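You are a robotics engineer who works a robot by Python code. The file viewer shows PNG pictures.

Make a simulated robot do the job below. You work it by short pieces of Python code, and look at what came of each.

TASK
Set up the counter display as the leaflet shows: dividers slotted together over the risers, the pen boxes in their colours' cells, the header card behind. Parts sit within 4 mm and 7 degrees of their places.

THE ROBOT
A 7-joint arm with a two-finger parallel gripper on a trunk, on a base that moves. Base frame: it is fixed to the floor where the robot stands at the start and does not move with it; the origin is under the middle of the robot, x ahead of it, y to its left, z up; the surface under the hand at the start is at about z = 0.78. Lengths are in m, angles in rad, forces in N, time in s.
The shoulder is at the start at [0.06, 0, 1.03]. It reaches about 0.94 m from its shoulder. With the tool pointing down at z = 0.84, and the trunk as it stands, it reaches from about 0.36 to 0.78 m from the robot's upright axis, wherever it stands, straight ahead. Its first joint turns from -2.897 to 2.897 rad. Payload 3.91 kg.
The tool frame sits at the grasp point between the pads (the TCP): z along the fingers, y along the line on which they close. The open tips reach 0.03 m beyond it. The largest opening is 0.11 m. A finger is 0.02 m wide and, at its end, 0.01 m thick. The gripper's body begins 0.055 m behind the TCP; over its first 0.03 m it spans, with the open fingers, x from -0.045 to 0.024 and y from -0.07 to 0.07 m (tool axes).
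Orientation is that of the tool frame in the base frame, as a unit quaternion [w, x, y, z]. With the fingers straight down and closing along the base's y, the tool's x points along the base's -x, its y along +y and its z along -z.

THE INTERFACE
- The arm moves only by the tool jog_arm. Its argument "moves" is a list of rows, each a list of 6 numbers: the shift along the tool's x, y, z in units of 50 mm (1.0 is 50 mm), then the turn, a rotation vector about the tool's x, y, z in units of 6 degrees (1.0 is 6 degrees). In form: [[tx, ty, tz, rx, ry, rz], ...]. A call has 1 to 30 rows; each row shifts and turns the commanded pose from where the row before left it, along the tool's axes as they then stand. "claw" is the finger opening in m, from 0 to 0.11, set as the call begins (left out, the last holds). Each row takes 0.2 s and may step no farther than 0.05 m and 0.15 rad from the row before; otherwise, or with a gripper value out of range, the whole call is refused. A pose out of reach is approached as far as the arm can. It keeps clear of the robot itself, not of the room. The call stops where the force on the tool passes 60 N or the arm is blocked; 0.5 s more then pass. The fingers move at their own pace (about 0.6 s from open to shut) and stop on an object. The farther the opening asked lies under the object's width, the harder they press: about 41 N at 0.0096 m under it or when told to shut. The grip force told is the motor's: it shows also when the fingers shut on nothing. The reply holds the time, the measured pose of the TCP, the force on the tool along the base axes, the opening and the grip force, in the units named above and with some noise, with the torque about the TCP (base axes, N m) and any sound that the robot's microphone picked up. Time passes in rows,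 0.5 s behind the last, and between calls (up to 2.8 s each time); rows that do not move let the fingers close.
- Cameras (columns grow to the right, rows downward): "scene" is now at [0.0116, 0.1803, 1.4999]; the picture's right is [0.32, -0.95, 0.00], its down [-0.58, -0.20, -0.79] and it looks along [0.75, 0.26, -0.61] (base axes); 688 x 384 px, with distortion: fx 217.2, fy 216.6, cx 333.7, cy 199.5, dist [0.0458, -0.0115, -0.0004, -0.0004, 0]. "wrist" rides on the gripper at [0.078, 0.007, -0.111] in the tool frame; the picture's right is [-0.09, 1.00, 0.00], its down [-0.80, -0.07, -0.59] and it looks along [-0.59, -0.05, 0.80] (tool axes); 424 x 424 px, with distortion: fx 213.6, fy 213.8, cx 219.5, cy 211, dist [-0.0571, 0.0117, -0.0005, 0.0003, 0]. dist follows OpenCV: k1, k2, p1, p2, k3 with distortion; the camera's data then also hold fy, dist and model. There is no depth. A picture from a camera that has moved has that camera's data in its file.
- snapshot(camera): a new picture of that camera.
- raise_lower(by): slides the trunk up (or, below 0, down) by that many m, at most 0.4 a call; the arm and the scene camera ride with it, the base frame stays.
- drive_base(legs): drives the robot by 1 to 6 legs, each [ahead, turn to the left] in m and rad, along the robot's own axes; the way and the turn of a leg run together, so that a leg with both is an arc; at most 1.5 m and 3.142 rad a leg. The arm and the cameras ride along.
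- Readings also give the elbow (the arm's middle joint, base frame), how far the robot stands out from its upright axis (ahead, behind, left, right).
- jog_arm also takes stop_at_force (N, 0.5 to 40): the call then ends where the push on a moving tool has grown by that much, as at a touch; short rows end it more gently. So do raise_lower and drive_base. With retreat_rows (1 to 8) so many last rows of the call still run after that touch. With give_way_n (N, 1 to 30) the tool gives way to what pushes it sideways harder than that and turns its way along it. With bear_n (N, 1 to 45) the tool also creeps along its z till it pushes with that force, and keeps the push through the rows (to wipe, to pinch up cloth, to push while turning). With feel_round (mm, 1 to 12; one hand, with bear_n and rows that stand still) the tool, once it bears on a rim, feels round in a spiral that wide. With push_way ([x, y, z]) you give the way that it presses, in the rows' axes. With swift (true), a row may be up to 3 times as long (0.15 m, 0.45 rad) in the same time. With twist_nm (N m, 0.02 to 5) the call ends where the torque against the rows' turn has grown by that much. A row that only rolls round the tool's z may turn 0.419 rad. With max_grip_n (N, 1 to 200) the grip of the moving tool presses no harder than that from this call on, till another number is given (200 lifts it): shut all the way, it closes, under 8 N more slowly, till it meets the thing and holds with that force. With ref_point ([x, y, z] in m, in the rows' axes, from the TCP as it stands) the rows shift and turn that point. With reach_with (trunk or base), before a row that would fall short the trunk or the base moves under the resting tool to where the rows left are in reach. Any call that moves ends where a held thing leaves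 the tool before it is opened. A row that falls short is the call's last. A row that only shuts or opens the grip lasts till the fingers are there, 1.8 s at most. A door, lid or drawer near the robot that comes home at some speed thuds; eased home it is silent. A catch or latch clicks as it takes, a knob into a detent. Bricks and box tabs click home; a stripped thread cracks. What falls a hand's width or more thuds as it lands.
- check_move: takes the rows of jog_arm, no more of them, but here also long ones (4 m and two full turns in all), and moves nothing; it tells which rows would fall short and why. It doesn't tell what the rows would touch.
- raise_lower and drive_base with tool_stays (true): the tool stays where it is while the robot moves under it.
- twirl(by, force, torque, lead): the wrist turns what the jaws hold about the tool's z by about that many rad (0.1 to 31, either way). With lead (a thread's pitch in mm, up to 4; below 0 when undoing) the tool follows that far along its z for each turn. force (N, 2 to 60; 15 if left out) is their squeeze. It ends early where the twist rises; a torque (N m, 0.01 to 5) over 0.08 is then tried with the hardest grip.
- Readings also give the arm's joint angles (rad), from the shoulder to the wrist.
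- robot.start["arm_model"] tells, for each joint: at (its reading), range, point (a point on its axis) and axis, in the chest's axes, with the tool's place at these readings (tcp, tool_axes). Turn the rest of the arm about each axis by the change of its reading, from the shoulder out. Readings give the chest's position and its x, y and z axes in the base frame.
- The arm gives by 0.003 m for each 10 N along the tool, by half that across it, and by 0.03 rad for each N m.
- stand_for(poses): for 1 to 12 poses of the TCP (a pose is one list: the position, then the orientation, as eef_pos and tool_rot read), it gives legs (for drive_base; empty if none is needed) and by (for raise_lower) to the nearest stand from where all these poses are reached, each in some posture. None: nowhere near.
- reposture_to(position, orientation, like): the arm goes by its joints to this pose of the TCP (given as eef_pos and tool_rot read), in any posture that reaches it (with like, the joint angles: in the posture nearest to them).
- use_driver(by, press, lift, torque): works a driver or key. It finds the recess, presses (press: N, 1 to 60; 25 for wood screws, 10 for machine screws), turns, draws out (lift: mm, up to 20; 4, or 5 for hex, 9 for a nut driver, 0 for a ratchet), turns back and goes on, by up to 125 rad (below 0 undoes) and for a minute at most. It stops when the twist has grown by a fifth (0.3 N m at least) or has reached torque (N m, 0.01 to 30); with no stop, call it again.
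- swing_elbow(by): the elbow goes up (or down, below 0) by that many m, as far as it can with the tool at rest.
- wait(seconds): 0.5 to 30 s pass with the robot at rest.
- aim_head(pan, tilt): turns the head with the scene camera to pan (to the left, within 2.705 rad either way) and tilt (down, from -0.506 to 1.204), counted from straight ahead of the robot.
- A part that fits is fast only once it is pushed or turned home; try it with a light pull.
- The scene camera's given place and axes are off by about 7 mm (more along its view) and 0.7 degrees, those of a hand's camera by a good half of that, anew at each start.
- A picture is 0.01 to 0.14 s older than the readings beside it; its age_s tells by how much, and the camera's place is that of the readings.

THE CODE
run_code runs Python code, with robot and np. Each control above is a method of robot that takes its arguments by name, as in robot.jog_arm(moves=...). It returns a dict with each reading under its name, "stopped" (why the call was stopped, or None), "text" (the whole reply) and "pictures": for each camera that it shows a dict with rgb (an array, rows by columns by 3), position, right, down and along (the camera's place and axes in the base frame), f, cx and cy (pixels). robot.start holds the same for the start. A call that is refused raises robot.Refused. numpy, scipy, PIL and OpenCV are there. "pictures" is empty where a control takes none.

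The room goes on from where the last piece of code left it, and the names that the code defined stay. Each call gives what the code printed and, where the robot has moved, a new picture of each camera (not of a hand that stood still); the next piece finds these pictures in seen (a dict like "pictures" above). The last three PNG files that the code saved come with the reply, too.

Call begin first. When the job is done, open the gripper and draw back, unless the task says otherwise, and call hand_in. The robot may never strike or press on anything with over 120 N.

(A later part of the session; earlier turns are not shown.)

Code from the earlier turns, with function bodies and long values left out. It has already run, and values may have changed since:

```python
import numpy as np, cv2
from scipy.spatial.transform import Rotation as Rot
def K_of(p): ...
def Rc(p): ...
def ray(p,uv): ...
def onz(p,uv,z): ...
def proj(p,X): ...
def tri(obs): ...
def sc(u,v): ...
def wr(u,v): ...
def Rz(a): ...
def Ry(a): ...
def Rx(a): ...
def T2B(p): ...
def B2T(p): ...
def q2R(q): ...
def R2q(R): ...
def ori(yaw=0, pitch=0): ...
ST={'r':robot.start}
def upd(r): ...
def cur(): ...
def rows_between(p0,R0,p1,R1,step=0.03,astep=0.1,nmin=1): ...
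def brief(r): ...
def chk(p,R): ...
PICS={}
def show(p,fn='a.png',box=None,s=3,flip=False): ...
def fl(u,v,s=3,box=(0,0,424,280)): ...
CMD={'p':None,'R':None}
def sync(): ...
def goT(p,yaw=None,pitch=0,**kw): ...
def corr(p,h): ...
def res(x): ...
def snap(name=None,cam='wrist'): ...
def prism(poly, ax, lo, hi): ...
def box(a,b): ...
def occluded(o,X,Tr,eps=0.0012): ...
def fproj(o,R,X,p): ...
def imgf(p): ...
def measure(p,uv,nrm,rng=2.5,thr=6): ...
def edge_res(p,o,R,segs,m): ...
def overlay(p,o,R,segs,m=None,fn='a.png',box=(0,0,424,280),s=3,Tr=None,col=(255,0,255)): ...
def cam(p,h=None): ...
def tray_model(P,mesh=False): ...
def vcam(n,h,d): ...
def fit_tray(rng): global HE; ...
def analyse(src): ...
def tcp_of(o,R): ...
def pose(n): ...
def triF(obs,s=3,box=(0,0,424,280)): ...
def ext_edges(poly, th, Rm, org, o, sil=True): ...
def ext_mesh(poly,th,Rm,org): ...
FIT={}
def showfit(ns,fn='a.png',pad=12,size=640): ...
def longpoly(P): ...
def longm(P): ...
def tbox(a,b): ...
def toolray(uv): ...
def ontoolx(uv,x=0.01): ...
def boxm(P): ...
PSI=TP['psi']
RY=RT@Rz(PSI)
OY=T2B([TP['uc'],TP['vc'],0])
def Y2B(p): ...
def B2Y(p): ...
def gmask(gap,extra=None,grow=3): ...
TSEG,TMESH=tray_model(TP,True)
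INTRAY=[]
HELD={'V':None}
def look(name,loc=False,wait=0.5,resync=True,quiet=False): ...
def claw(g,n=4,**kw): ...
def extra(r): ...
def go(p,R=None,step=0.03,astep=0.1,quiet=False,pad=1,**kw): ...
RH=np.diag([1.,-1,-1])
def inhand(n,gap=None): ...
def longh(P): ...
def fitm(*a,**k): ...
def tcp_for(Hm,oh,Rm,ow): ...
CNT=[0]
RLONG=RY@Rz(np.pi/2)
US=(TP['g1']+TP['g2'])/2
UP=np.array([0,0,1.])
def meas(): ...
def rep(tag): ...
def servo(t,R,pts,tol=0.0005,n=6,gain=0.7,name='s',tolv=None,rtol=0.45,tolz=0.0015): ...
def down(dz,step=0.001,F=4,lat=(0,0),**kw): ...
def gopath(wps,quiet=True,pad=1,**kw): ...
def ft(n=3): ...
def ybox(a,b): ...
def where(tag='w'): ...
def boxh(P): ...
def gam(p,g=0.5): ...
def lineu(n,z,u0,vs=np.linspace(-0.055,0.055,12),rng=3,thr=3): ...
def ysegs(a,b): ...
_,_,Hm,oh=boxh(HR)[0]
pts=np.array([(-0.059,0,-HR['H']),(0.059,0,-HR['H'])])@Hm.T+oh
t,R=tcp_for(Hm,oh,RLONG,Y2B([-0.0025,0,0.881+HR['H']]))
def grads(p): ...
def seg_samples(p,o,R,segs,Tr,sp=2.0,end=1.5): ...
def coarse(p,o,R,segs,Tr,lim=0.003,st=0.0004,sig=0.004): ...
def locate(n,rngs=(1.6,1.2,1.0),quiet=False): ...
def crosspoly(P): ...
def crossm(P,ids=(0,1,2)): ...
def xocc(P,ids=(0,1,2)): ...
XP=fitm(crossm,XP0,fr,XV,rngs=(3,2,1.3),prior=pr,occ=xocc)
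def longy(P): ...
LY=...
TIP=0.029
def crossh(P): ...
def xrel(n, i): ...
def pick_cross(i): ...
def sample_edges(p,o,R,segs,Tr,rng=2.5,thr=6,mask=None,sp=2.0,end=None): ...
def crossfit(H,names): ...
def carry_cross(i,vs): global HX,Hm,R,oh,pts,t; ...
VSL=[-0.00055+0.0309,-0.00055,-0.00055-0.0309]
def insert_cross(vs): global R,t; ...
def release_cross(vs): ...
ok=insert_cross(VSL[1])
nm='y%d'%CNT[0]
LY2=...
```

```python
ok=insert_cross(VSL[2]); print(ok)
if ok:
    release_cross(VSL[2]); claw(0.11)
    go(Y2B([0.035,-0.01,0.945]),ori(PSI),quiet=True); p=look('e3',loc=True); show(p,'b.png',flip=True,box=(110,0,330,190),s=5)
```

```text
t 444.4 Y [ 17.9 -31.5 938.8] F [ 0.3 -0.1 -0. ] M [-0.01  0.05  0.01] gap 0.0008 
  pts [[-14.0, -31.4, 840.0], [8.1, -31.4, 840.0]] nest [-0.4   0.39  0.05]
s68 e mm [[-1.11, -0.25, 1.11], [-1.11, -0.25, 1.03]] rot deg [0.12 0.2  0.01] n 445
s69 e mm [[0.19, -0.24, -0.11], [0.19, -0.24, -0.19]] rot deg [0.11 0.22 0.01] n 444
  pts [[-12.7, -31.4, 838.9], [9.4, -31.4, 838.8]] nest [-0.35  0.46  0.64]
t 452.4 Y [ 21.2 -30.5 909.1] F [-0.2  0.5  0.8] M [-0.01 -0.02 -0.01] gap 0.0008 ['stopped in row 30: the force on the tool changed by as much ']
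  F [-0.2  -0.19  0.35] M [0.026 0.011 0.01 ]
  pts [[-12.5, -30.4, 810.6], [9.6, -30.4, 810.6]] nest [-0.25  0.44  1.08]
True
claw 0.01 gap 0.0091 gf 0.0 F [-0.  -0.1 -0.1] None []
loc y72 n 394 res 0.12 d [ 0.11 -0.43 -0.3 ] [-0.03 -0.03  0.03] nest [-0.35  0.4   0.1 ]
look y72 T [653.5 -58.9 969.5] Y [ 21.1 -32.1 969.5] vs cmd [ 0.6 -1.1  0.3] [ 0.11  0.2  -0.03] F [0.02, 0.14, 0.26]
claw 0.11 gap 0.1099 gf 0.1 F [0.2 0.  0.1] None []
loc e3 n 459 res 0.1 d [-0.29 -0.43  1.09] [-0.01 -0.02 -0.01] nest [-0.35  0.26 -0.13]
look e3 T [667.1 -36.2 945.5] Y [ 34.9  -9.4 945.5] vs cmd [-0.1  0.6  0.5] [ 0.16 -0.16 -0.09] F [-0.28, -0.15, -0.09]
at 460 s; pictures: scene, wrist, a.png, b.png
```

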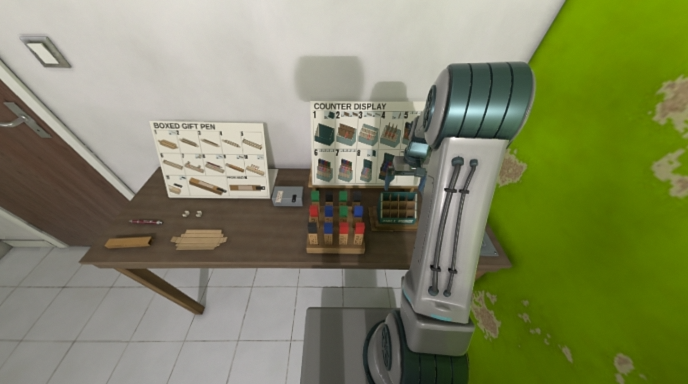

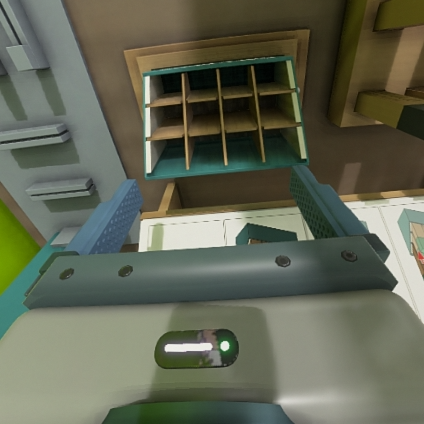

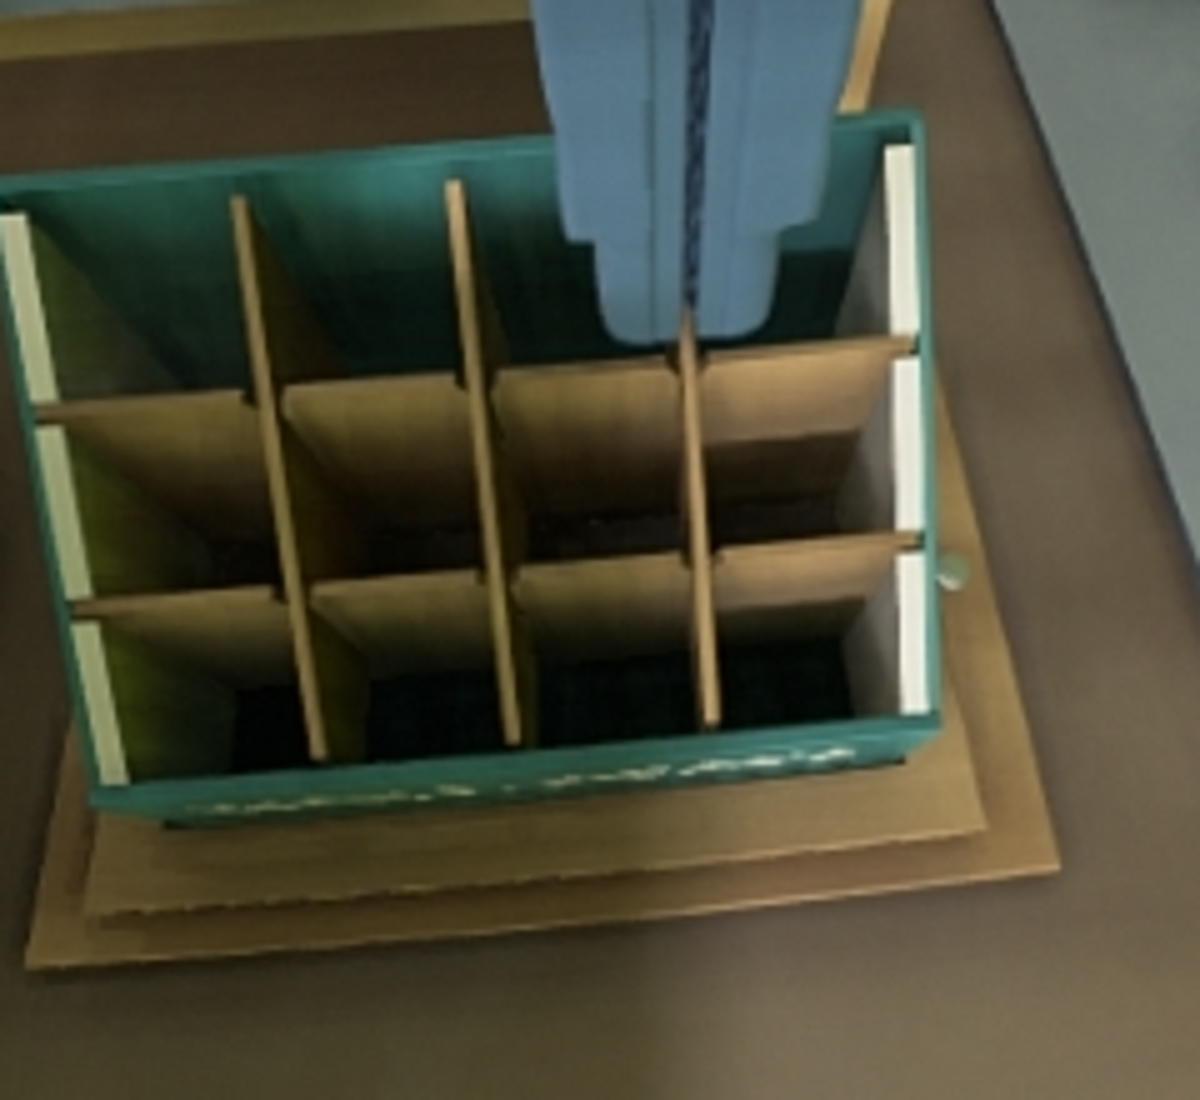

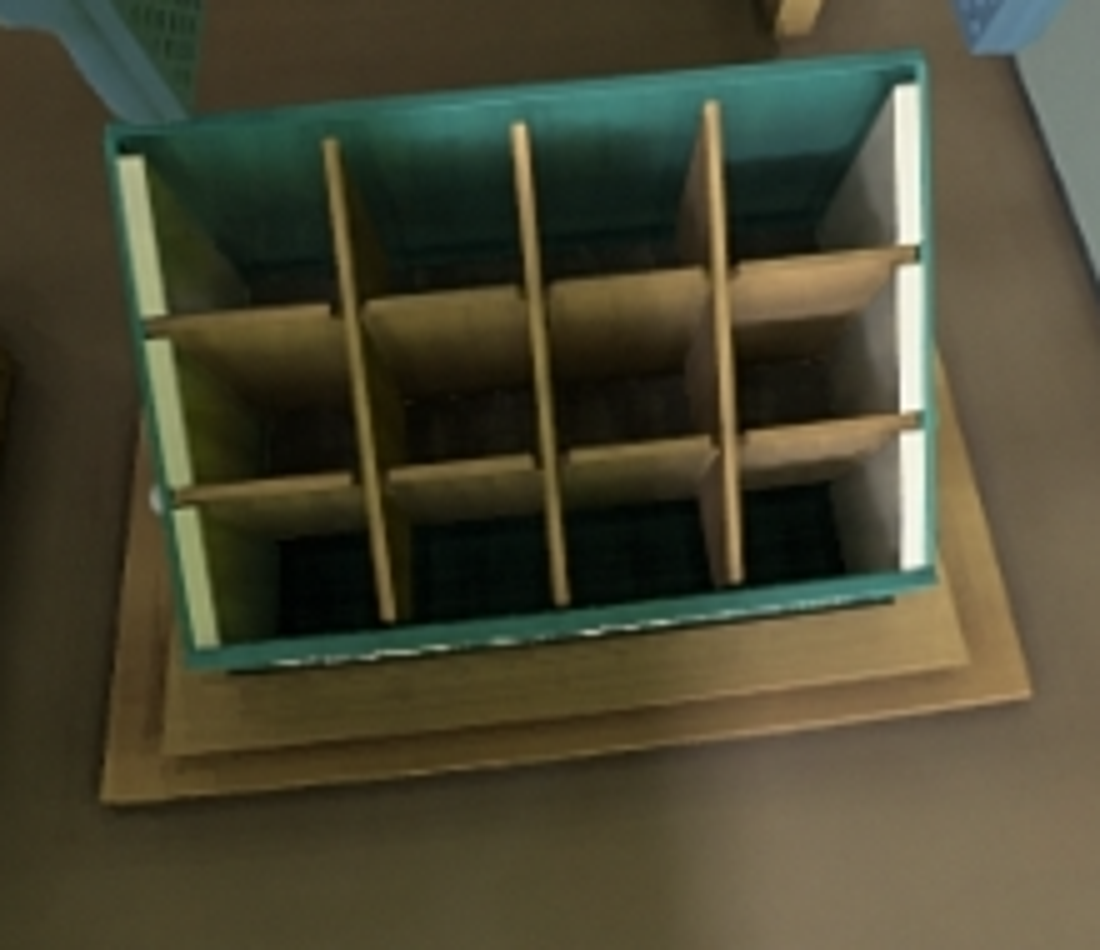

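```python
def crossy(P): return [(crosspoly(XP),0.002,RY@Rz(P['yaw%d'%i])@Rx(P['lean%d'%i]),Y2B([P['u%d'%i],P['v%d'%i],P['z%d'%i]])) for i in range(3)]
CY0={}
for i in range(3): CY0.update({'u%d'%i:0.0295,'v%d'%i:VSL[i],'z%d'%i:0.897,'yaw%d'%i:0,'lean%d'%i:0})
CY=fitm(crossy,CY0,[k+str(i) for i in range(3) for k in('v','yaw')],['e3'],sil=False,dpose=False,rngs=(1.5,1.0),prior={'yaw%d'%i:0.02 for i in range(3)},occ=lambda P:np.concatenate([TMESH]+INTRAY[:4]))
goT([0.64,-0.03,1.02],PSI,quiet=True)
goT([0.60,0.19,1.02],PSI,quiet=True); p=look('k1'); show(p,'a.png',flip=True,box=(60,0,370,230),s=4)
goT([0.56,0.19,0.99],PSI,0.35,quiet=True); p=look('k2'); show(p,'b.png',flip=True,box=(40,0,390,250),s=4)
goT([0.58,0.17,1.02],-np.pi/2+PSI,0,quiet=True); p=look('k3'); show(p,'c.png',flip=True,box=(60,0,370,230),s=4)
```

```text
v0=30.71(0.14) yaw0=1.74(3.88) v1=0.65(0.15) yaw1=4.02(4.32) v2=-30.18(0.14) yaw2=4.19(3.87)
  n,res [('e3', 314, 0.11)]
look k1 T [ 598.7  189.4 1018.9] Y [ -32.2  216.5 1018.9] vs cmd [-1.3 -0.6 -1.1] [-0.31 -0.14 -0.06] F [0.28, 0.46, 0.02]
look k2 T [561.1 191.6 988.8] Y [-69.8 219.  988.8] vs cmd [ 1.1  1.6 -1.2] [ 0.11 -0.03 -0.09] F [0.26, -0.11, 0.06]
look k3 T [ 579.7  168.7 1022.2] Y [ -51.4  196.  1022.2] vs cmd [-0.3 -1.3  2.2] [ 0.16 -0.13  0.38] F [-0.06, 0.14, -0.1]
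at 470 s; pictures: scene, wrist, a.png, b.png, c.png
```

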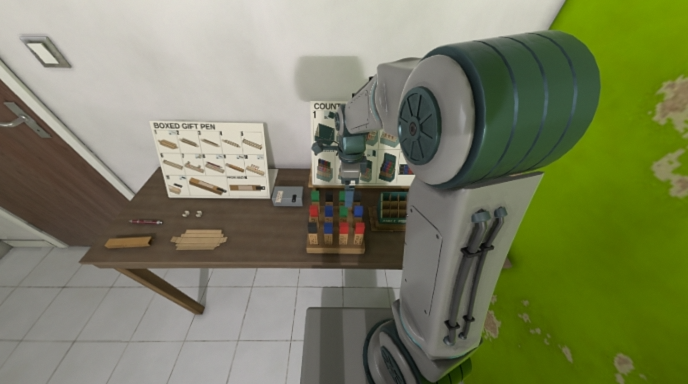

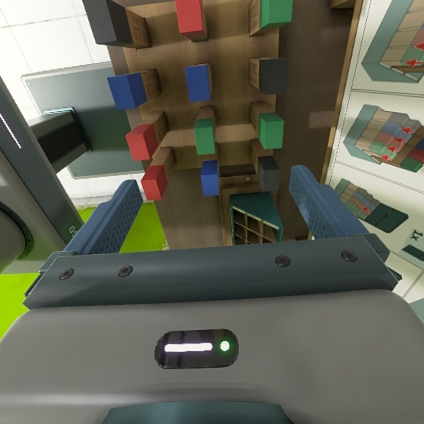

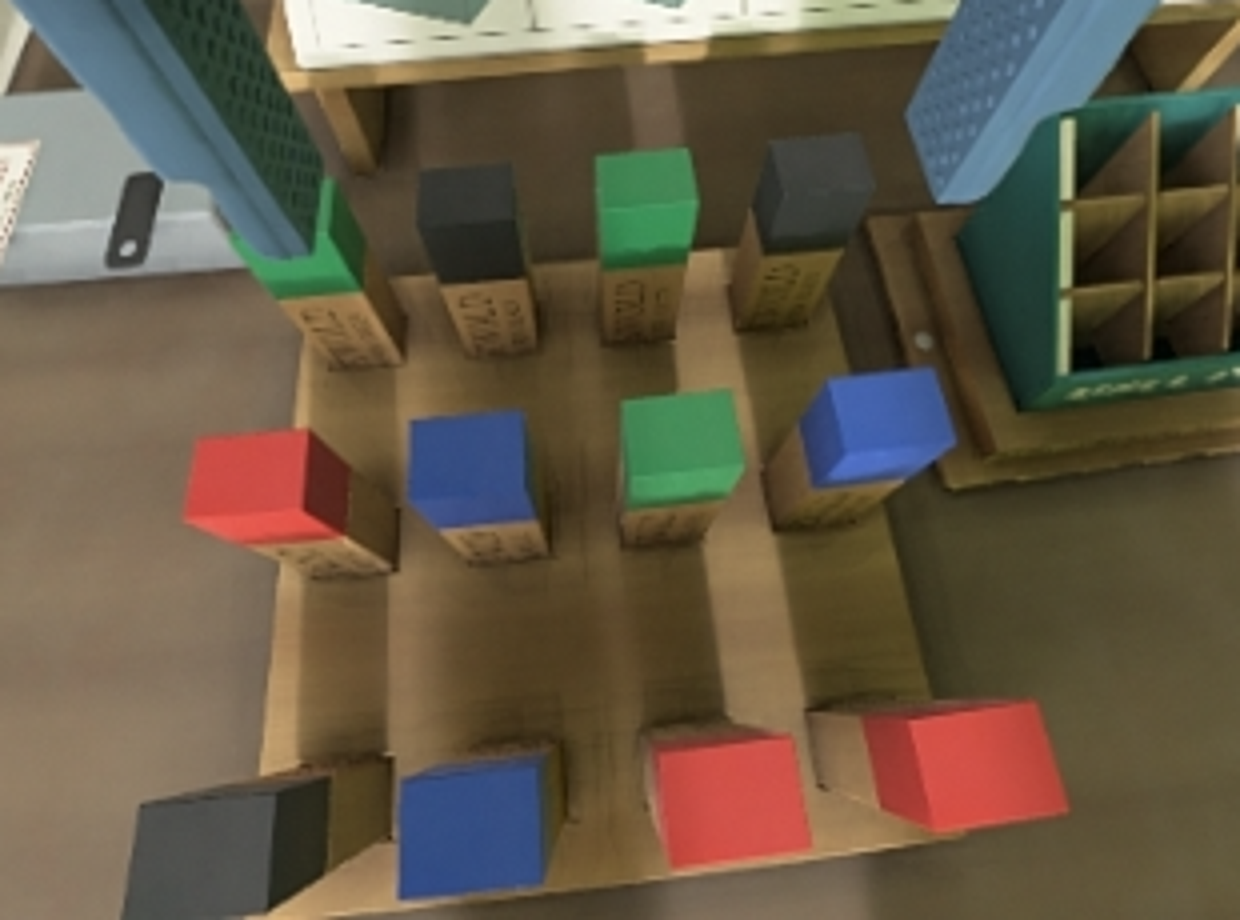

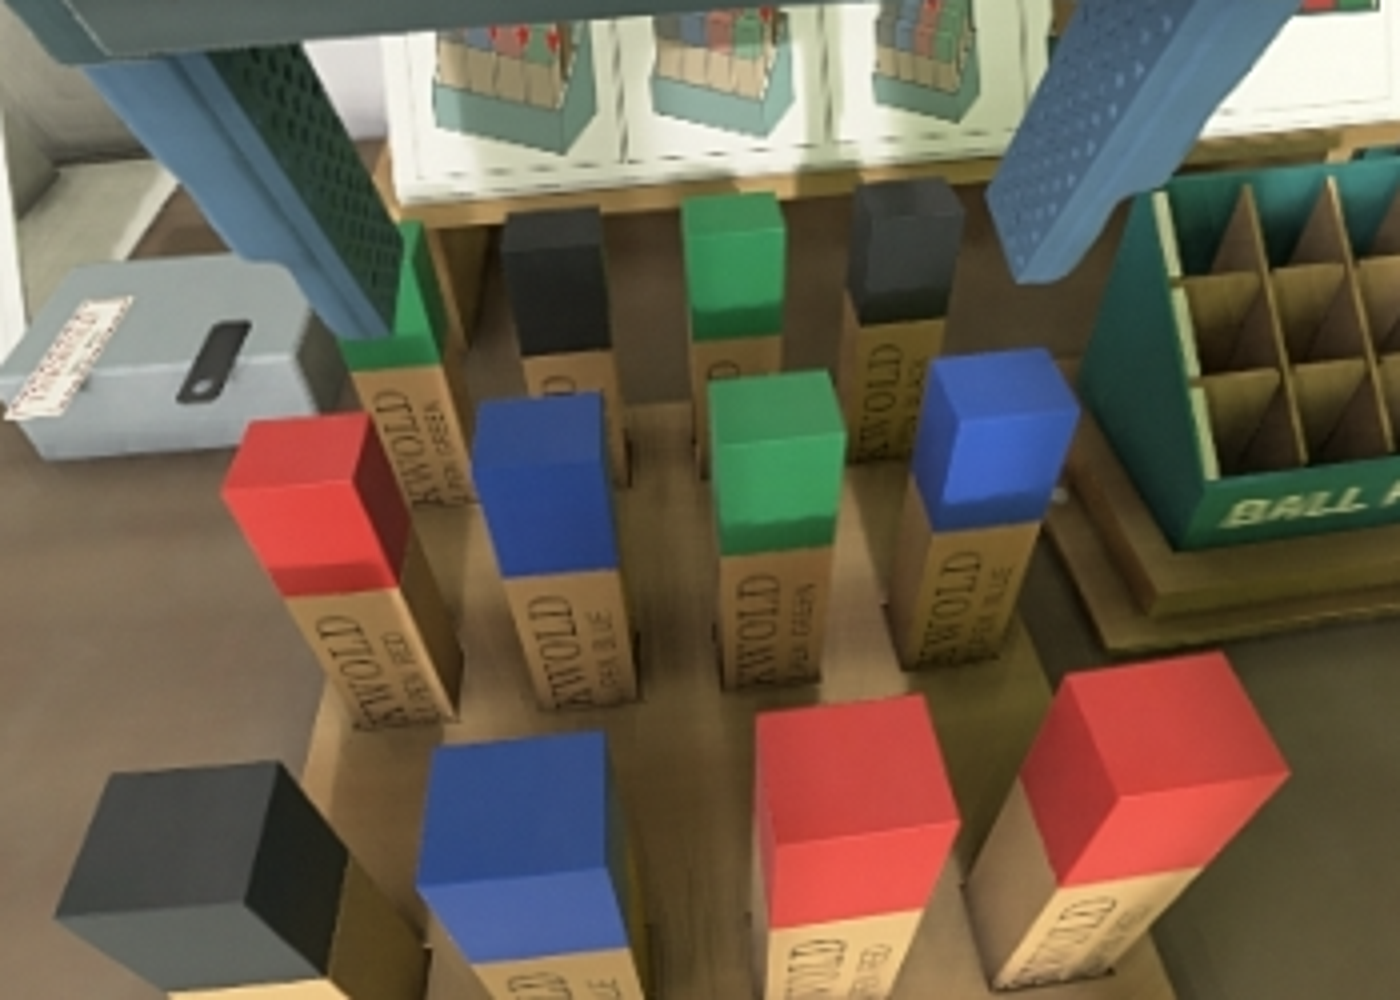

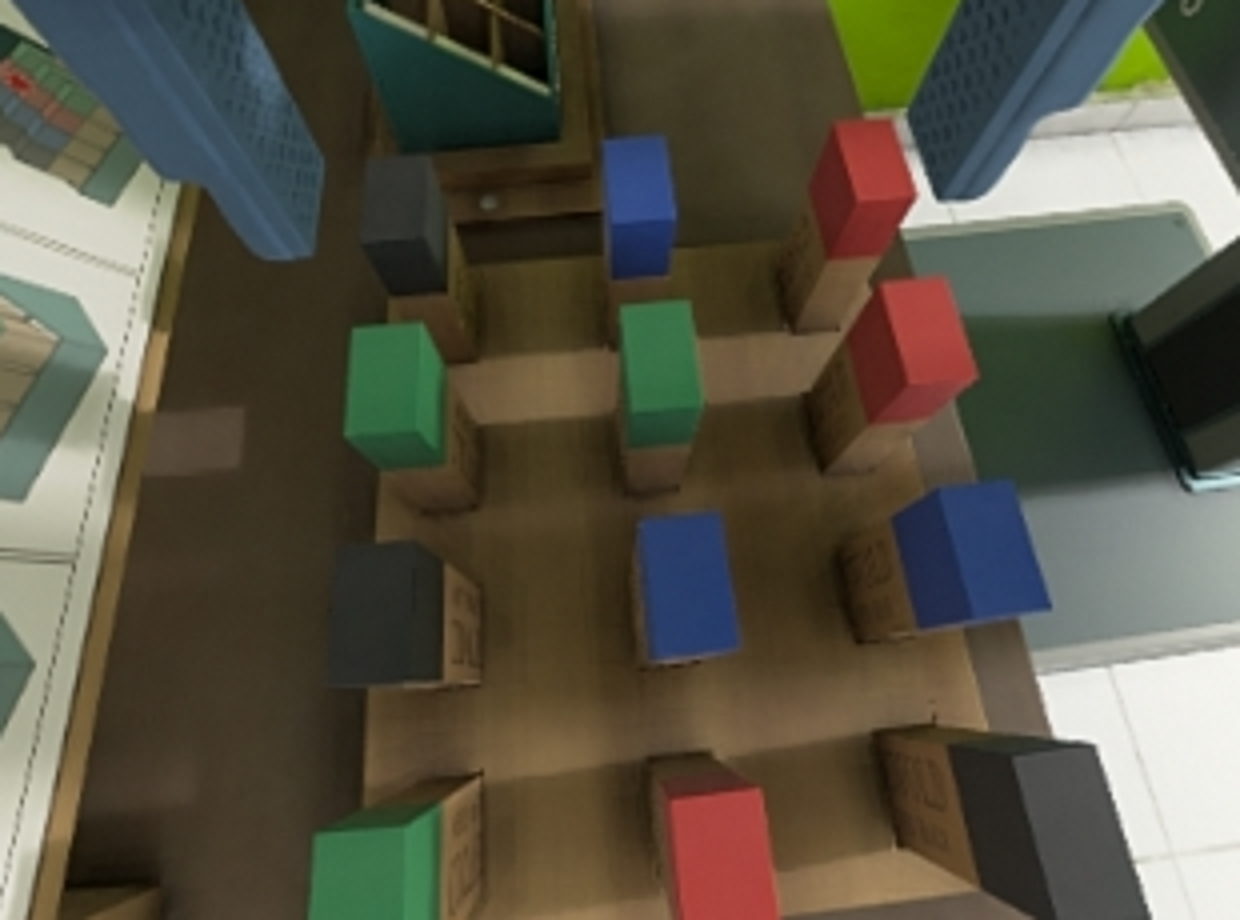

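```python
b1=(60,0,370,230); b2=(40,0,390,250)
def triB(o):
    oo=[]
    for n,(uv,bx) in o.items():
        q=dict(PICS[n]); oc,R=pose(n); q['position']=oc; q['right'],q['down'],q['along']=R.T; oo.append((q,fl(*uv,s=4,box=bx)))
    X,e=tri(oo); return B2T(X),np.round(np.abs(e).max(),1)
mb=triB(dict(k1=((467,452),b1),k2=((540,423),b2),k3=((687,582),b1))); print('mid blue L',mb)
mg=triB(dict(k1=((680,433),b1),k2=((775,403),b2),k3=((660,355),b1))); print('mid green',mg)
fb=triB(dict(k1=((472,830),b1),k2=((517,808),b2),k3=((995,548),b1))); print('front blue',fb)
bg=triB(dict(k1=((646,178),b1),k2=((733,212),b2),k3=((388,378),b1))); print('back green',bg)
print('rack top',triB(dict(k1=((622,546),b1),k2=((724,690),b2))), 'cap',triB(dict(k1=((624,507),b1),k2=((721,556),b2))))
```

```text
mid blue L (array([0.5708, 0.2272, 0.9218]), np.float64(0.5))
mid green (array([0.5707, 0.1778, 0.9216]), np.float64(0.3))
front blue (array([0.502, 0.227, 0.92 ]), np.float64(0.7))
back green (array([0.6381, 0.1779, 0.9214]), np.float64(0.2))
rack top (array([0.5616, 0.1908, 0.8153]), np.float64(0.2)) cap (array([0.5628, 0.1908, 0.8797]), np.float64(0.1))
at 470 s; pictures: none, as the robot has not moved
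```

```python
COL=[['black','blue','red','red'],['red','blue','green','blue'],['green','black','green','black']] # rows front..back, left..right
BX={}
for r_ in range(3):
    for c_ in range(4):
        BX[r_,c_]=dict(u=0.5025+0.068*r_+0.0003*(c_-1),v=0.2272-0.0497*(c_-1)+0.0004*(r_-1),z=0.9214,yaw=PSI,lean=0.,roll=0.,w=0.013,H=0.106,th=0.018)
RACK=set(BX)
def bmesh(P,sh=0.0012):
    Q=dict(P);Q['w']-=sh;Q['th']-=2*sh;Q['z']-=sh
    return ext_mesh(*boxm(Q)[0])
def rackocc(skip=None): return np.concatenate([bmesh(BX[k],0.0012 if k==skip else -0.001) for k in RACK])
for k in sorted(BX):
    vs=[n for n in('k1','k2','k3','b1','b2','b3') if (lambda uv:(5<uv[0]<419 and 5<uv[1]<230))(fproj(*pose(n),T2B([BX[k]['u'],BX[k]['v'],0.90])[None],PICS[n])[0])]
    print(k,COL[k[0]][k[1]],end=' ')
    BX[k]=fitm(boxm,BX[k],['u','v','z','yaw','lean','roll','w','th'],vs,rngs=(2.5,1.6,1.2),sil=False,prior=dict(yaw=0.03,lean=0.02,roll=0.02),occ=lambda P:rackocc(k))
    if k==(1,2): showfit(vs[:4],'a.png',size=500)
```

```text
(0, 0) black u=502.31(0.21) v=277.11(0.24) z=920.84(0.54) yaw=5.38(4.01) lean=3.94(1.82) roll=4.56(1.77) w=13.18(0.06) th=17.63(0.10)
  n,res [('k1', 99, 0.24), ('k2', 124, 0.09), ('k3', 113, 0.2), ('b2', 83, 0.2), ('b3', 90, 0.11)]
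(0, 1) blue u=502.47(0.21) v=226.98(0.21) z=920.88(0.57) yaw=10.14(5.08) lean=-2.19(2.57) roll=-5.36(1.70) w=13.18(0.07) th=17.72(0.11)
  n,res [('k1', 86, 0.21), ('k2', 113, 0.17), ('k3', 96, 0.19), ('b2', 63, 0.22), ('b3', 91, 0.12)]
(0, 2) red u=502.73(0.22) v=177.01(0.26) z=921.15(0.79) yaw=9.70(5.59) lean=-1.90(2.14) roll=-0.67(1.78) w=13.27(0.09) th=17.46(0.13)
  n,res [('k1', 85, 0.19), ('k2', 133, 0.16), ('k3', 85, 0.15), ('b2', 66, 0.3), ('b3', 16, 0.21)]
(0, 3) red u=503.18(0.21) v=127.65(0.34) z=921.88(0.77) yaw=6.91(3.88) lean=1.00(1.41) roll=-7.07(2.00) w=13.20(0.08) th=17.54(0.11)
  n,res [('k1', 108, 0.17), ('k2', 177, 0.12), ('k3', 71, 0.18), ('b1', 41, 0.34), ('b2', 82, 0.21)]
(1, 0) red u=570.35(0.21) v=277.69(0.23) z=921.31(0.54) yaw=4.13(5.94) lean=-2.03(1.83) roll=1.97(2.07) w=13.33(0.08) th=17.54(0.14)
  n,res [('k1', 90, 0.15), ('k2', 145, 0.13), ('k3', 65, 0.25), ('b1', 74, 0.67), ('b2', 80, 0.14), ('b3', 68, 0.15)]
(1, 1) blue u=570.31(0.22) v=227.51(0.21) z=921.12(0.61) yaw=12.46(7.54) lean=-7.08(2.13) roll=-1.49(1.98) w=13.19(0.08) th=18.02(0.18)
  n,res [('k1', 62, 0.13), ('k2', 116, 0.17), ('k3', 71, 0.17), ('b1', 38, 0.49), ('b2', 64, 0.21), ('b3', 64, 0.16)]
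(1, 2) green u=570.80(0.22) v=177.83(0.23) z=921.48(0.59) yaw=4.80(7.64) lean=-1.21(2.49) roll=4.98(2.41) w=13.33(0.08) th=17.32(0.18)
  n,res [('k1', 73, 0.17), ('k2', 135, 0.18), ('k3', 73, 0.25), ('b1', 43, 0.38), ('b2', 70, 0.3), ('b3', 62, 0.21)]
(1, 3) blue u=571.36(0.24) v=127.64(0.32) z=920.96(0.64) yaw=12.10(6.97) lean=7.05(2.45) roll=-8.33(2.47) w=13.35(0.09) th=17.68(0.18)
  n,res [('k1', 81, 0.14), ('k2', 129, 0.13), ('k3', 66, 0.35), ('b1', 60, 0.41), ('b2', 72, 0.19), ('b3', 43, 0.26)]
(2, 0) green u=638.63(0.34) v=278.09(0.26) z=922.70(0.81) yaw=-1.40(7.56) lean=2.05(2.25) roll=5.45(2.31) w=13.30(0.12) th=17.23(0.19)
  n,res [('k1', 53, 0.15), ('k2', 49, 0.13), ('k3', 67, 0.1), ('b1', 80, 0.15), ('b2', 64, 0.17), ('b3', 69, 0.16)]
(2, 1) black u=638.90(0.40) v=227.72(0.22) z=920.75(0.65) yaw=17.31(9.27) lean=4.21(3.41) roll=-2.84(2.42) w=13.21(0.09) th=17.94(0.29)
  n,res [('k1', 83, 0.24), ('k2', 97, 0.23), ('k3', 57, 0.27), ('b1', 50, 0.42), ('b2', 55, 0.21), ('b3', 48, 0.14)]
(2, 2) green u=638.79(0.38) v=178.14(0.24) z=921.32(0.63) yaw=6.75(8.80) lean=5.15(3.50) roll=3.06(2.95) w=13.37(0.10) th=17.26(0.26)
  n,res [('k1', 86, 0.24), ('k2', 100, 0.21), ('k3', 67, 0.17), ('b1', 52, 0.34), ('b2', 69, 0.26), ('b3', 50, 0.17)]
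(2, 3) black u=639.39(0.41) v=127.84(0.36) z=920.97(0.72) yaw=7.93(10.20) lean=6.60(3.58) roll=-5.23(3.35) w=13.15(0.11) th=17.93(0.31)
  n,res [('k1', 69, 0.14), ('k2', 64, 0.17), ('k3', 57, 0.18), ('b1', 52, 0.6), ('b2', 62, 0.22), ('b3', 42, 0.22)]
at 470 s; pictures: a.png
```

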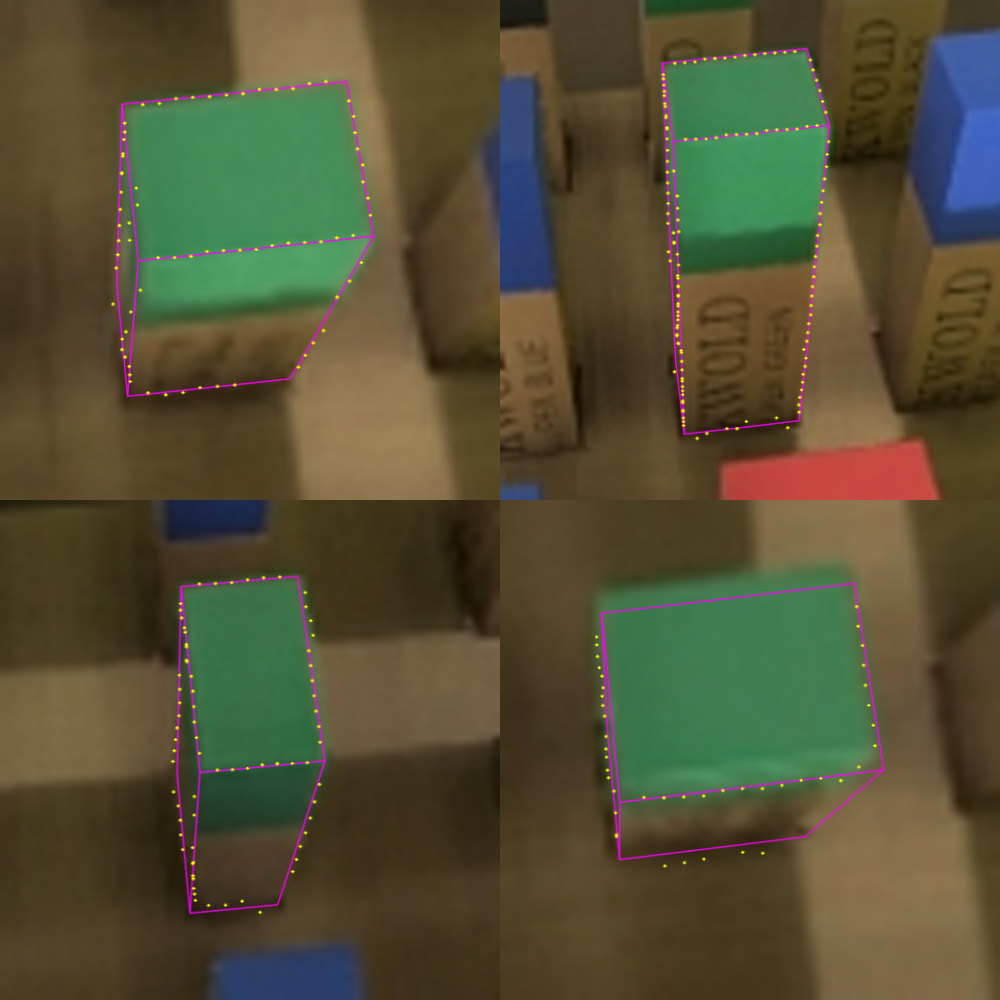

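```python
for k in BX: BX[k].update(w=0.01325,th=0.0176,z=0.9212,yaw=0.5*(BX[k]['yaw']+PSI))
BL={'L':0.135}; GD=0.017
def rackrel(n,k):
    def m(P):
        out=[]
        for j in sorted(RACK):
            Q=dict(BX[j]);Q['u']+=P['du'];Q['v']+=P['dv'];Q['z']+=P['dz'];Q['H']=0.10; out+=boxm(Q)
        return out
    o,R=pose(n); ee=[ext_edges(*a,o,False) for a in m(dict(du=0,dv=0,dz=0))]; segs=np.concatenate([a[b] for a,b in ee])
    occ=np.concatenate([bmesh(BX[j],0.0012) for j in RACK])
    d=-B2T(coarse(PICS[n],o,R,segs,occ))
    D=fitm(m,dict(du=d[0],dv=d[1],dz=0),['du','dv','dz'],[n],rngs=(1.6,1.2),dpose=False,sil=False,prior=dict(du=0.002,dv=0.002,dz=0.0007),occ=lambda P:np.concatenate([bmesh(BX[j],0.0012) for j in RACK])+T2B([P['du'],P['dv'],P['dz']]),quiet=True)
    Q=dict(BX[k]);Q['u']+=D['du'];Q['v']+=D['dv'];Q['z']+=D['dz'];Q['H']=0.10
    oth=[bmesh(BX[j],-0.001) for j in RACK if j!=k]
    Q2=fitm(boxm,Q,['u','v'],[n],rngs=(1.5,1.2),dpose=False,sil=False,prior=dict(u=0.0005,v=0.0005),occ=lambda P:np.concatenate(oth+[bmesh(P)]),quiet=True)
    nn=len(FIT[n][4][0]); print('  rack shift',np.round([D['du']*1e3,D['dv']*1e3,D['dz']*1e3],2),'own',np.round([(Q2['u']-Q['u'])*1e3,(Q2['v']-Q['v'])*1e3],2),'n',nn)
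    uv=fproj(o,R,T2B([Q2['u'],Q2['v']+0.01325,Q2['z']-0.025])[None],PICS[n])[0]; Q2['rgb']=PICS[n]['rgb'][int(uv[1])-1:int(uv[1])+2,int(uv[0])-2:int(uv[0])+3].mean((0,1)); Q2['n']=nn
    return Q2
def cname(c):
    c=np.array(c)
    if c.max()-c.min()<0.3*c.max()+3: return 'black'
    return ['red','green','blue'][int(c.argmax())]
def boxfit(H,names,quiet=False):
    return fitm(boxh,H,['x','y','z','yaw','lean','roll'],[inhand(n) for n in names],dpose=False,sil=False,rngs=(2,1.3,1.0),prior=dict(x=0.0007,z=0.0006,roll=0.01,lean=0.01,yaw=0.01,y=0.0005),quiet=quiet)
def pick_box(k,zt=1.09):
    B=BX[k]; tag='p%d%d'%k; Rg=ori(-np.pi/2+B['yaw'])
    c=B2T(CMD['p']); zz=max(c[2],1.0)
    gopath([(T2B([c[0],c[1],zz]),CMD['R'],0.03),(T2B([B['u'],B['v'],zz]),Rg,0.035),(T2B([B['u'],B['v'],0.972]),Rg,0.025)],claw=0.034,pad=2)
    look(tag+'a',quiet=True); Q=rackrel(tag+'a',k); print('  colour',cname(Q['rgb']),np.round(Q['rgb']))
    assert Q['n']>25 and cname(Q['rgb'])==COL[k[0]][k[1]]
    r=gopath([(T2B([Q['u']+0.0004,Q['v'],Q['z']+TIP-GD]),Rg,0.005)],stop_at_force=4,pad=2); assert not r['stopped']
    for it in range(3):
        p=look(tag+'b',resync=False,quiet=True,wait=0); Q=rackrel(tag+'b',k); tm,Rm=p['tcp']; oh=Rm.T@(T2B([Q['u'],Q['v'],Q['z']])-tm); print('  top in tool',np.round(oh*1000,2))
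        if abs(oh[1]+0.0004)<0.0008 and abs(oh[0])<0.0015 and abs(oh[2]-(TIP-GD))<0.0015 or it==2: break
        gopath([(CMD['p']+Rm@(0.8*(oh-[0,-0.0004,TIP-GD])),CMD['R'],0.005)],pad=2)
    rv=Rot.from_matrix(RH.T@Rm.T@boxm(Q)[0][2]).as_rotvec()
    r=claw(0.0,n=7,max_grip_n=16); assert 0.014<r['finger_gap']<0.019
    r=gopath([(CMD['p']+0.04*UP,CMD['R'],0.005)],stop_at_force=6); assert not r['stopped']
    RACK.remove(k)
    gopath([(np.r_[CMD['p'][:2],zt],CMD['R'],0.03)],pad=2)
    p=look(tag+'c',resync=False,quiet=True)
    H0=dict(Q); H0.pop('rgb'); H0.update(x=oh[0],y=-0.0004,z=oh[2],yaw=-0.004,lean=-0.002,roll=rv[1],H=BL['L']); print('  prior roll',round(rv[1]*1000,1))
    return H0,tag
H0,tag=pick_box((1,2))
HB=boxfit(H0,[tag+'c']); showfit([tag+'ch'],'a.png',size=800)
HBL=fitm(boxh,H0,['x','y','z','yaw','lean','H'],[inhand(tag+'c')],dpose=False,sil=False,rngs=(3,2,1.3,1.0),prior=dict(x=0.0007,z=0.0006,roll=0.01,lean=0.01,yaw=0.01,y=0.0005))
showfit([tag+'a',tag+'b'],'b.png',size=600)
```

```text
rack shift [ 1.74  1.47 -0.36] own [ 0.   -0.25] n 93
  colour green [33. 69. 45.]
  rack shift [ 2.67  0.37 -0.09] own [ 0.07 -0.33] n 108
  top in tool [-0.16 -1.7  11.91]
  rack shift [ 0.92 -0.47  0.02] own [ 0.16 -0.15] n 115
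  top in tool [-0.17  0.44 13.3 ]
  rack shift [0.3  0.33 0.39] own [ 0.05 -0.53] n 109
  top in tool [-0.67  0.15 11.85]
claw 0.0 gap 0.0169 gf 13.4 F [0.  0.  0.2] None []
  prior roll -2.1
x=-1.00(0.31) y=-0.36(0.24) z=11.66(0.47) yaw=-4.00(8.13) lean=-3.48(2.74) roll=-8.60(3.14)
  n,res [('p12ch', 95, 0.17)]
x=-0.96(0.32) y=-0.39(0.24) z=11.64(0.48) yaw=-4.24(8.13) lean=-3.12(2.76) H=138.02(1.86)
  n,res [('p12ch', 94, 0.2)]
at 484 s; pictures: scene, wrist, a.png, b.png
```

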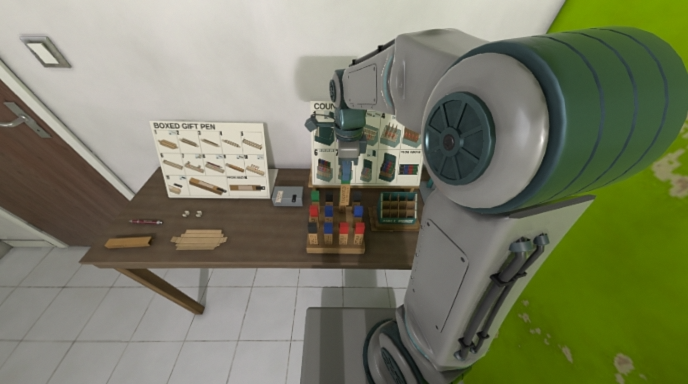

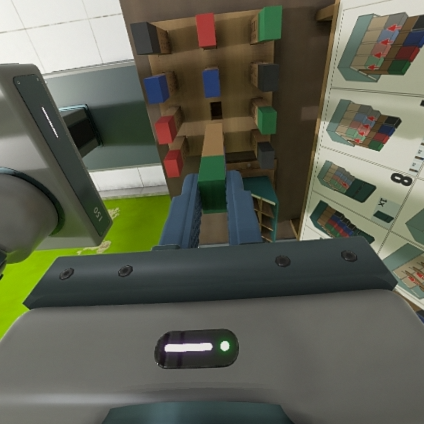

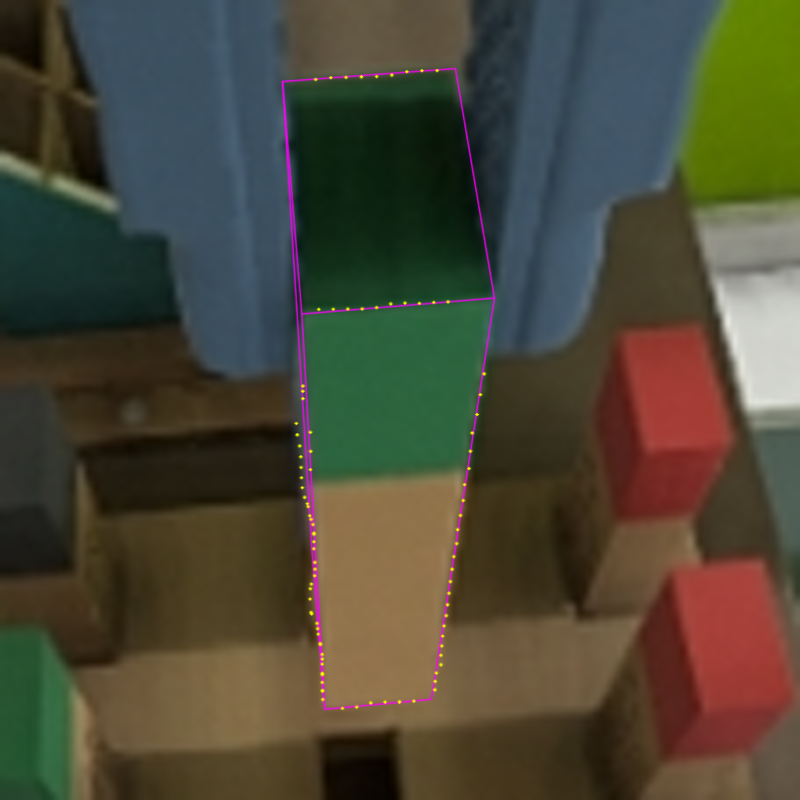

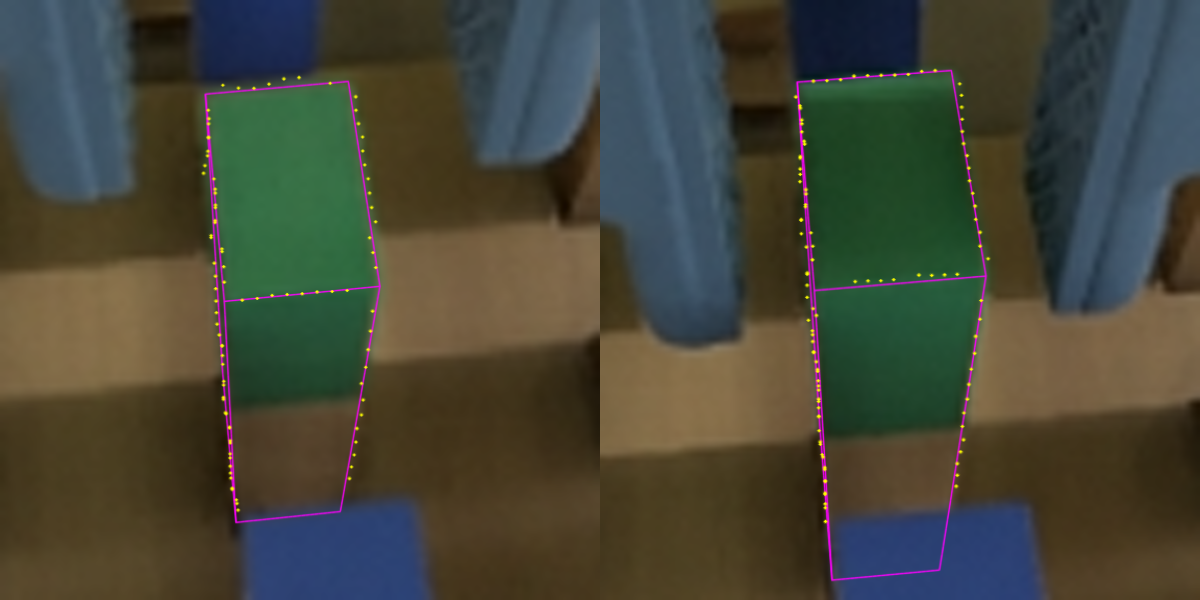

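```python
BL['L']=0.140
CU=[-0.0238,-0.0018,0.0198]; CV=dict(black=0.04605,blue=0.0157,red=-0.0148,green=-0.0458); CZ=[0.7885,0.8105,0.8325]
ZREAR=[0.8545,0.8767,0.8986]; ZFRONT=[0.834,0.8545,0.8767]
PLACED={}
def carry_box(H0,tag,row,col,zt):
    global HB,Hm,oh,pts,t,R
    H0=dict(H0); H0['H']=BL['L']; HB=boxfit(H0,[tag+'c'],quiet=True); _,_,Hm,oh=boxh(HB)[0]
    HELD['V']=[ext_edges(*boxh(HB)[0],None).reshape(-1,3)]
    L=BL['L']; u,v=CU[row],CV[col]
    offv=0.003 if col!='green' else 0.0; offu=0.003 if row else 0
    t1,R=tcp_for(Hm,oh,RLONG,Y2B([u+offu,v+offv,zt-oh[2]]))
    t2,R=tcp_for(Hm,oh,RLONG,Y2B([u+offu*0.6,v+offv,ZREAR[row]+0.03+L]))
    gopath([(t1,R,0.03)],pad=2)
    look(tag+'d',loc=True,quiet=True)
    gopath([(t1,R,0.01),(t2,R,0.006)],stop_at_force=3,pad=2); assert not ST['r']['stopped']
    p=look(tag+'e',loc=True,resync=False,quiet=True)
    HB=boxfit(H0,[tag+'c',tag+'d',tag+'e']); _,_,Hm,oh=boxh(HB)[0]
    pts=np.array([(0,0,-L)])@Hm.T+oh
    tm,Rm=p['tcp']; t,R=tcp_for(Hm,oh,RLONG,Y2B([u-(0.0003 if row<2 else 0),v,ZREAR[row]+0.006+L]))
    # keep the orientation that is reached unless it is off by more than a step
    e=(Rm@pts[0]+tm)-(R@pts[0]+t)
    gopath([(CMD['p']-e,CMD['R'],0.005)],stop_at_force=3,pad=2); assert not ST['r']['stopped']
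    nm=servo(t,R,pts,rtol=0.42,tol=0.00055,tolz=0.002)
    showfit([tag+'eh',nm],'a.png',size=750)
carry_box(H0,tag,0,'green',1.09)
```

```text
x=-1.13(0.26) y=-0.21(0.17) z=11.72(0.41) yaw=-6.00(6.03) lean=-1.15(1.79) roll=-10.44(3.04)
  n,res [('p12ch', 93, 0.18), ('p12dh', 99, 0.16), ('p12eh', 97, 0.34)]
s73 e mm [[1.5, -0.67, 0.15]] rot deg [ 0.29  0.08 -0.21] n 275
s74 e mm [[0.23, -0.64, 1.07]] rot deg [ 0.28  0.17 -0.21] n 276
s75 e mm [[-0.58, 0.46, 0.82]] rot deg [ 0.35  0.01 -0.15] n 277
s76 e mm [[-0.59, -0.49, 0.35]] rot deg [ 0.31  0.1  -0.2 ] n 283
s77 e mm [[0.36, -0.44, 0.45]] rot deg [ 0.35  0.14 -0.18] n 273
at 496 s; pictures: scene, wrist, a.png
```

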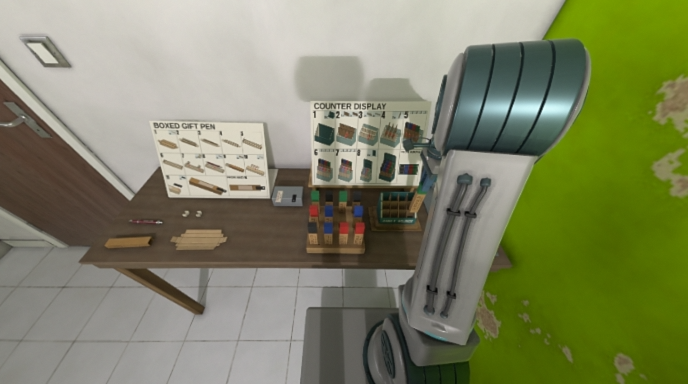

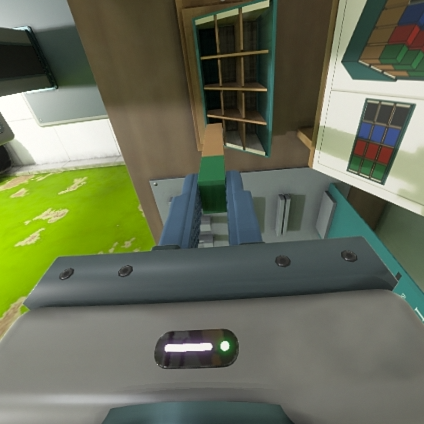

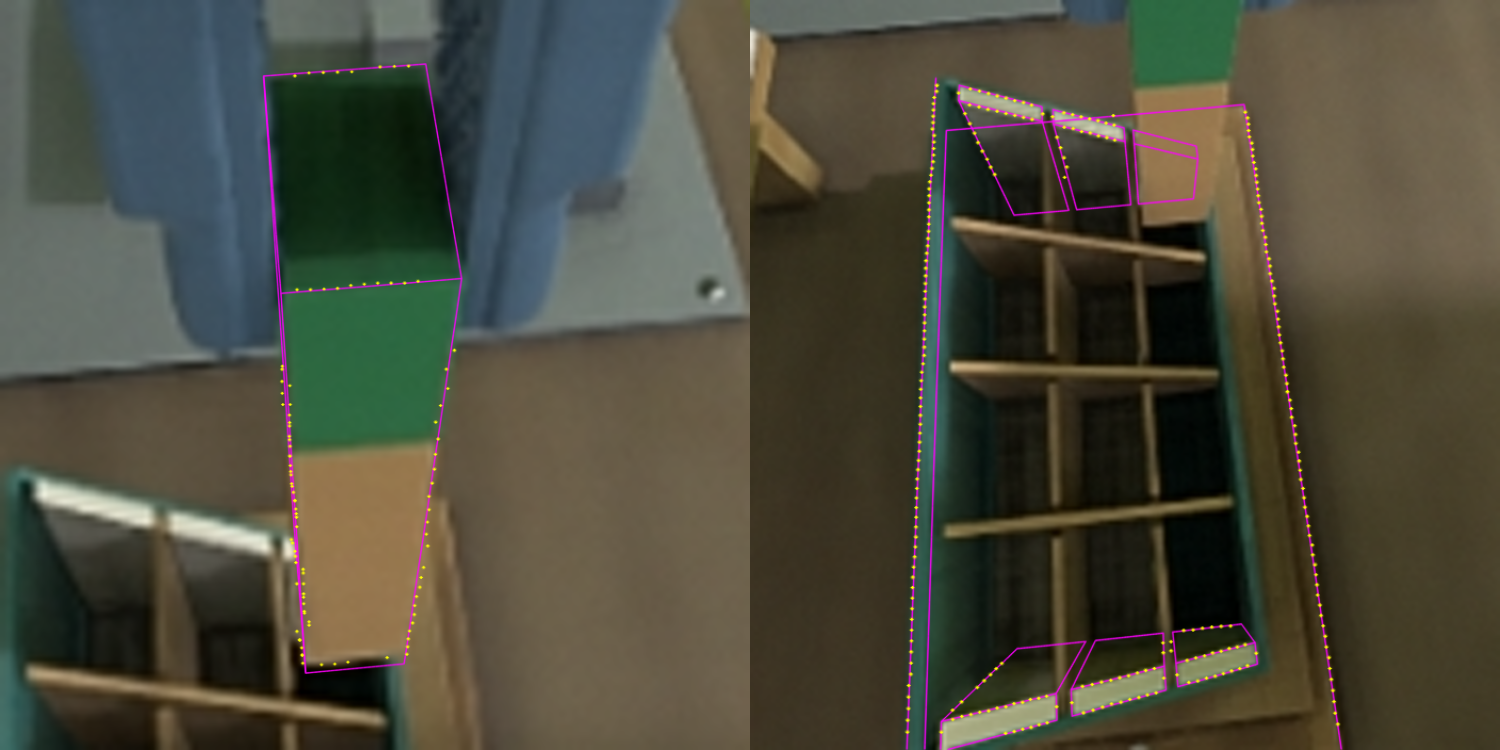

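```python
for n in (tag+'c',tag+'d',tag+'e','s77'):
    H1=dict(H0);H1['H']=0.140; boxfit(H1,[n])
showfit([tag+'ch',tag+'dh',tag+'eh','s77h'],'a.png',size=600)
```

```text
x=-1.06(0.32) y=-0.42(0.24) z=11.73(0.48) yaw=-4.51(8.12) lean=-3.10(2.76) roll=-1.49(3.94)
  n,res [('p12ch', 93, 0.22)]
x=-1.09(0.32) y=-0.09(0.24) z=11.66(0.48) yaw=-4.70(7.49) lean=-0.33(2.53) roll=-9.23(3.33)
  n,res [('p12dh', 99, 0.17)]
x=-1.23(0.32) y=-0.32(0.26) z=11.80(0.50) yaw=-4.13(7.85) lean=1.63(2.95) roll=-2.55(3.43)
  n,res [('p12eh', 94, 0.25)]
x=-1.20(0.33) y=-0.30(0.25) z=11.80(0.50) yaw=-7.38(7.96) lean=-2.27(2.77) roll=-3.00(3.64)
  n,res [('s77h', 93, 0.28)]
at 496 s; pictures: a.png
```

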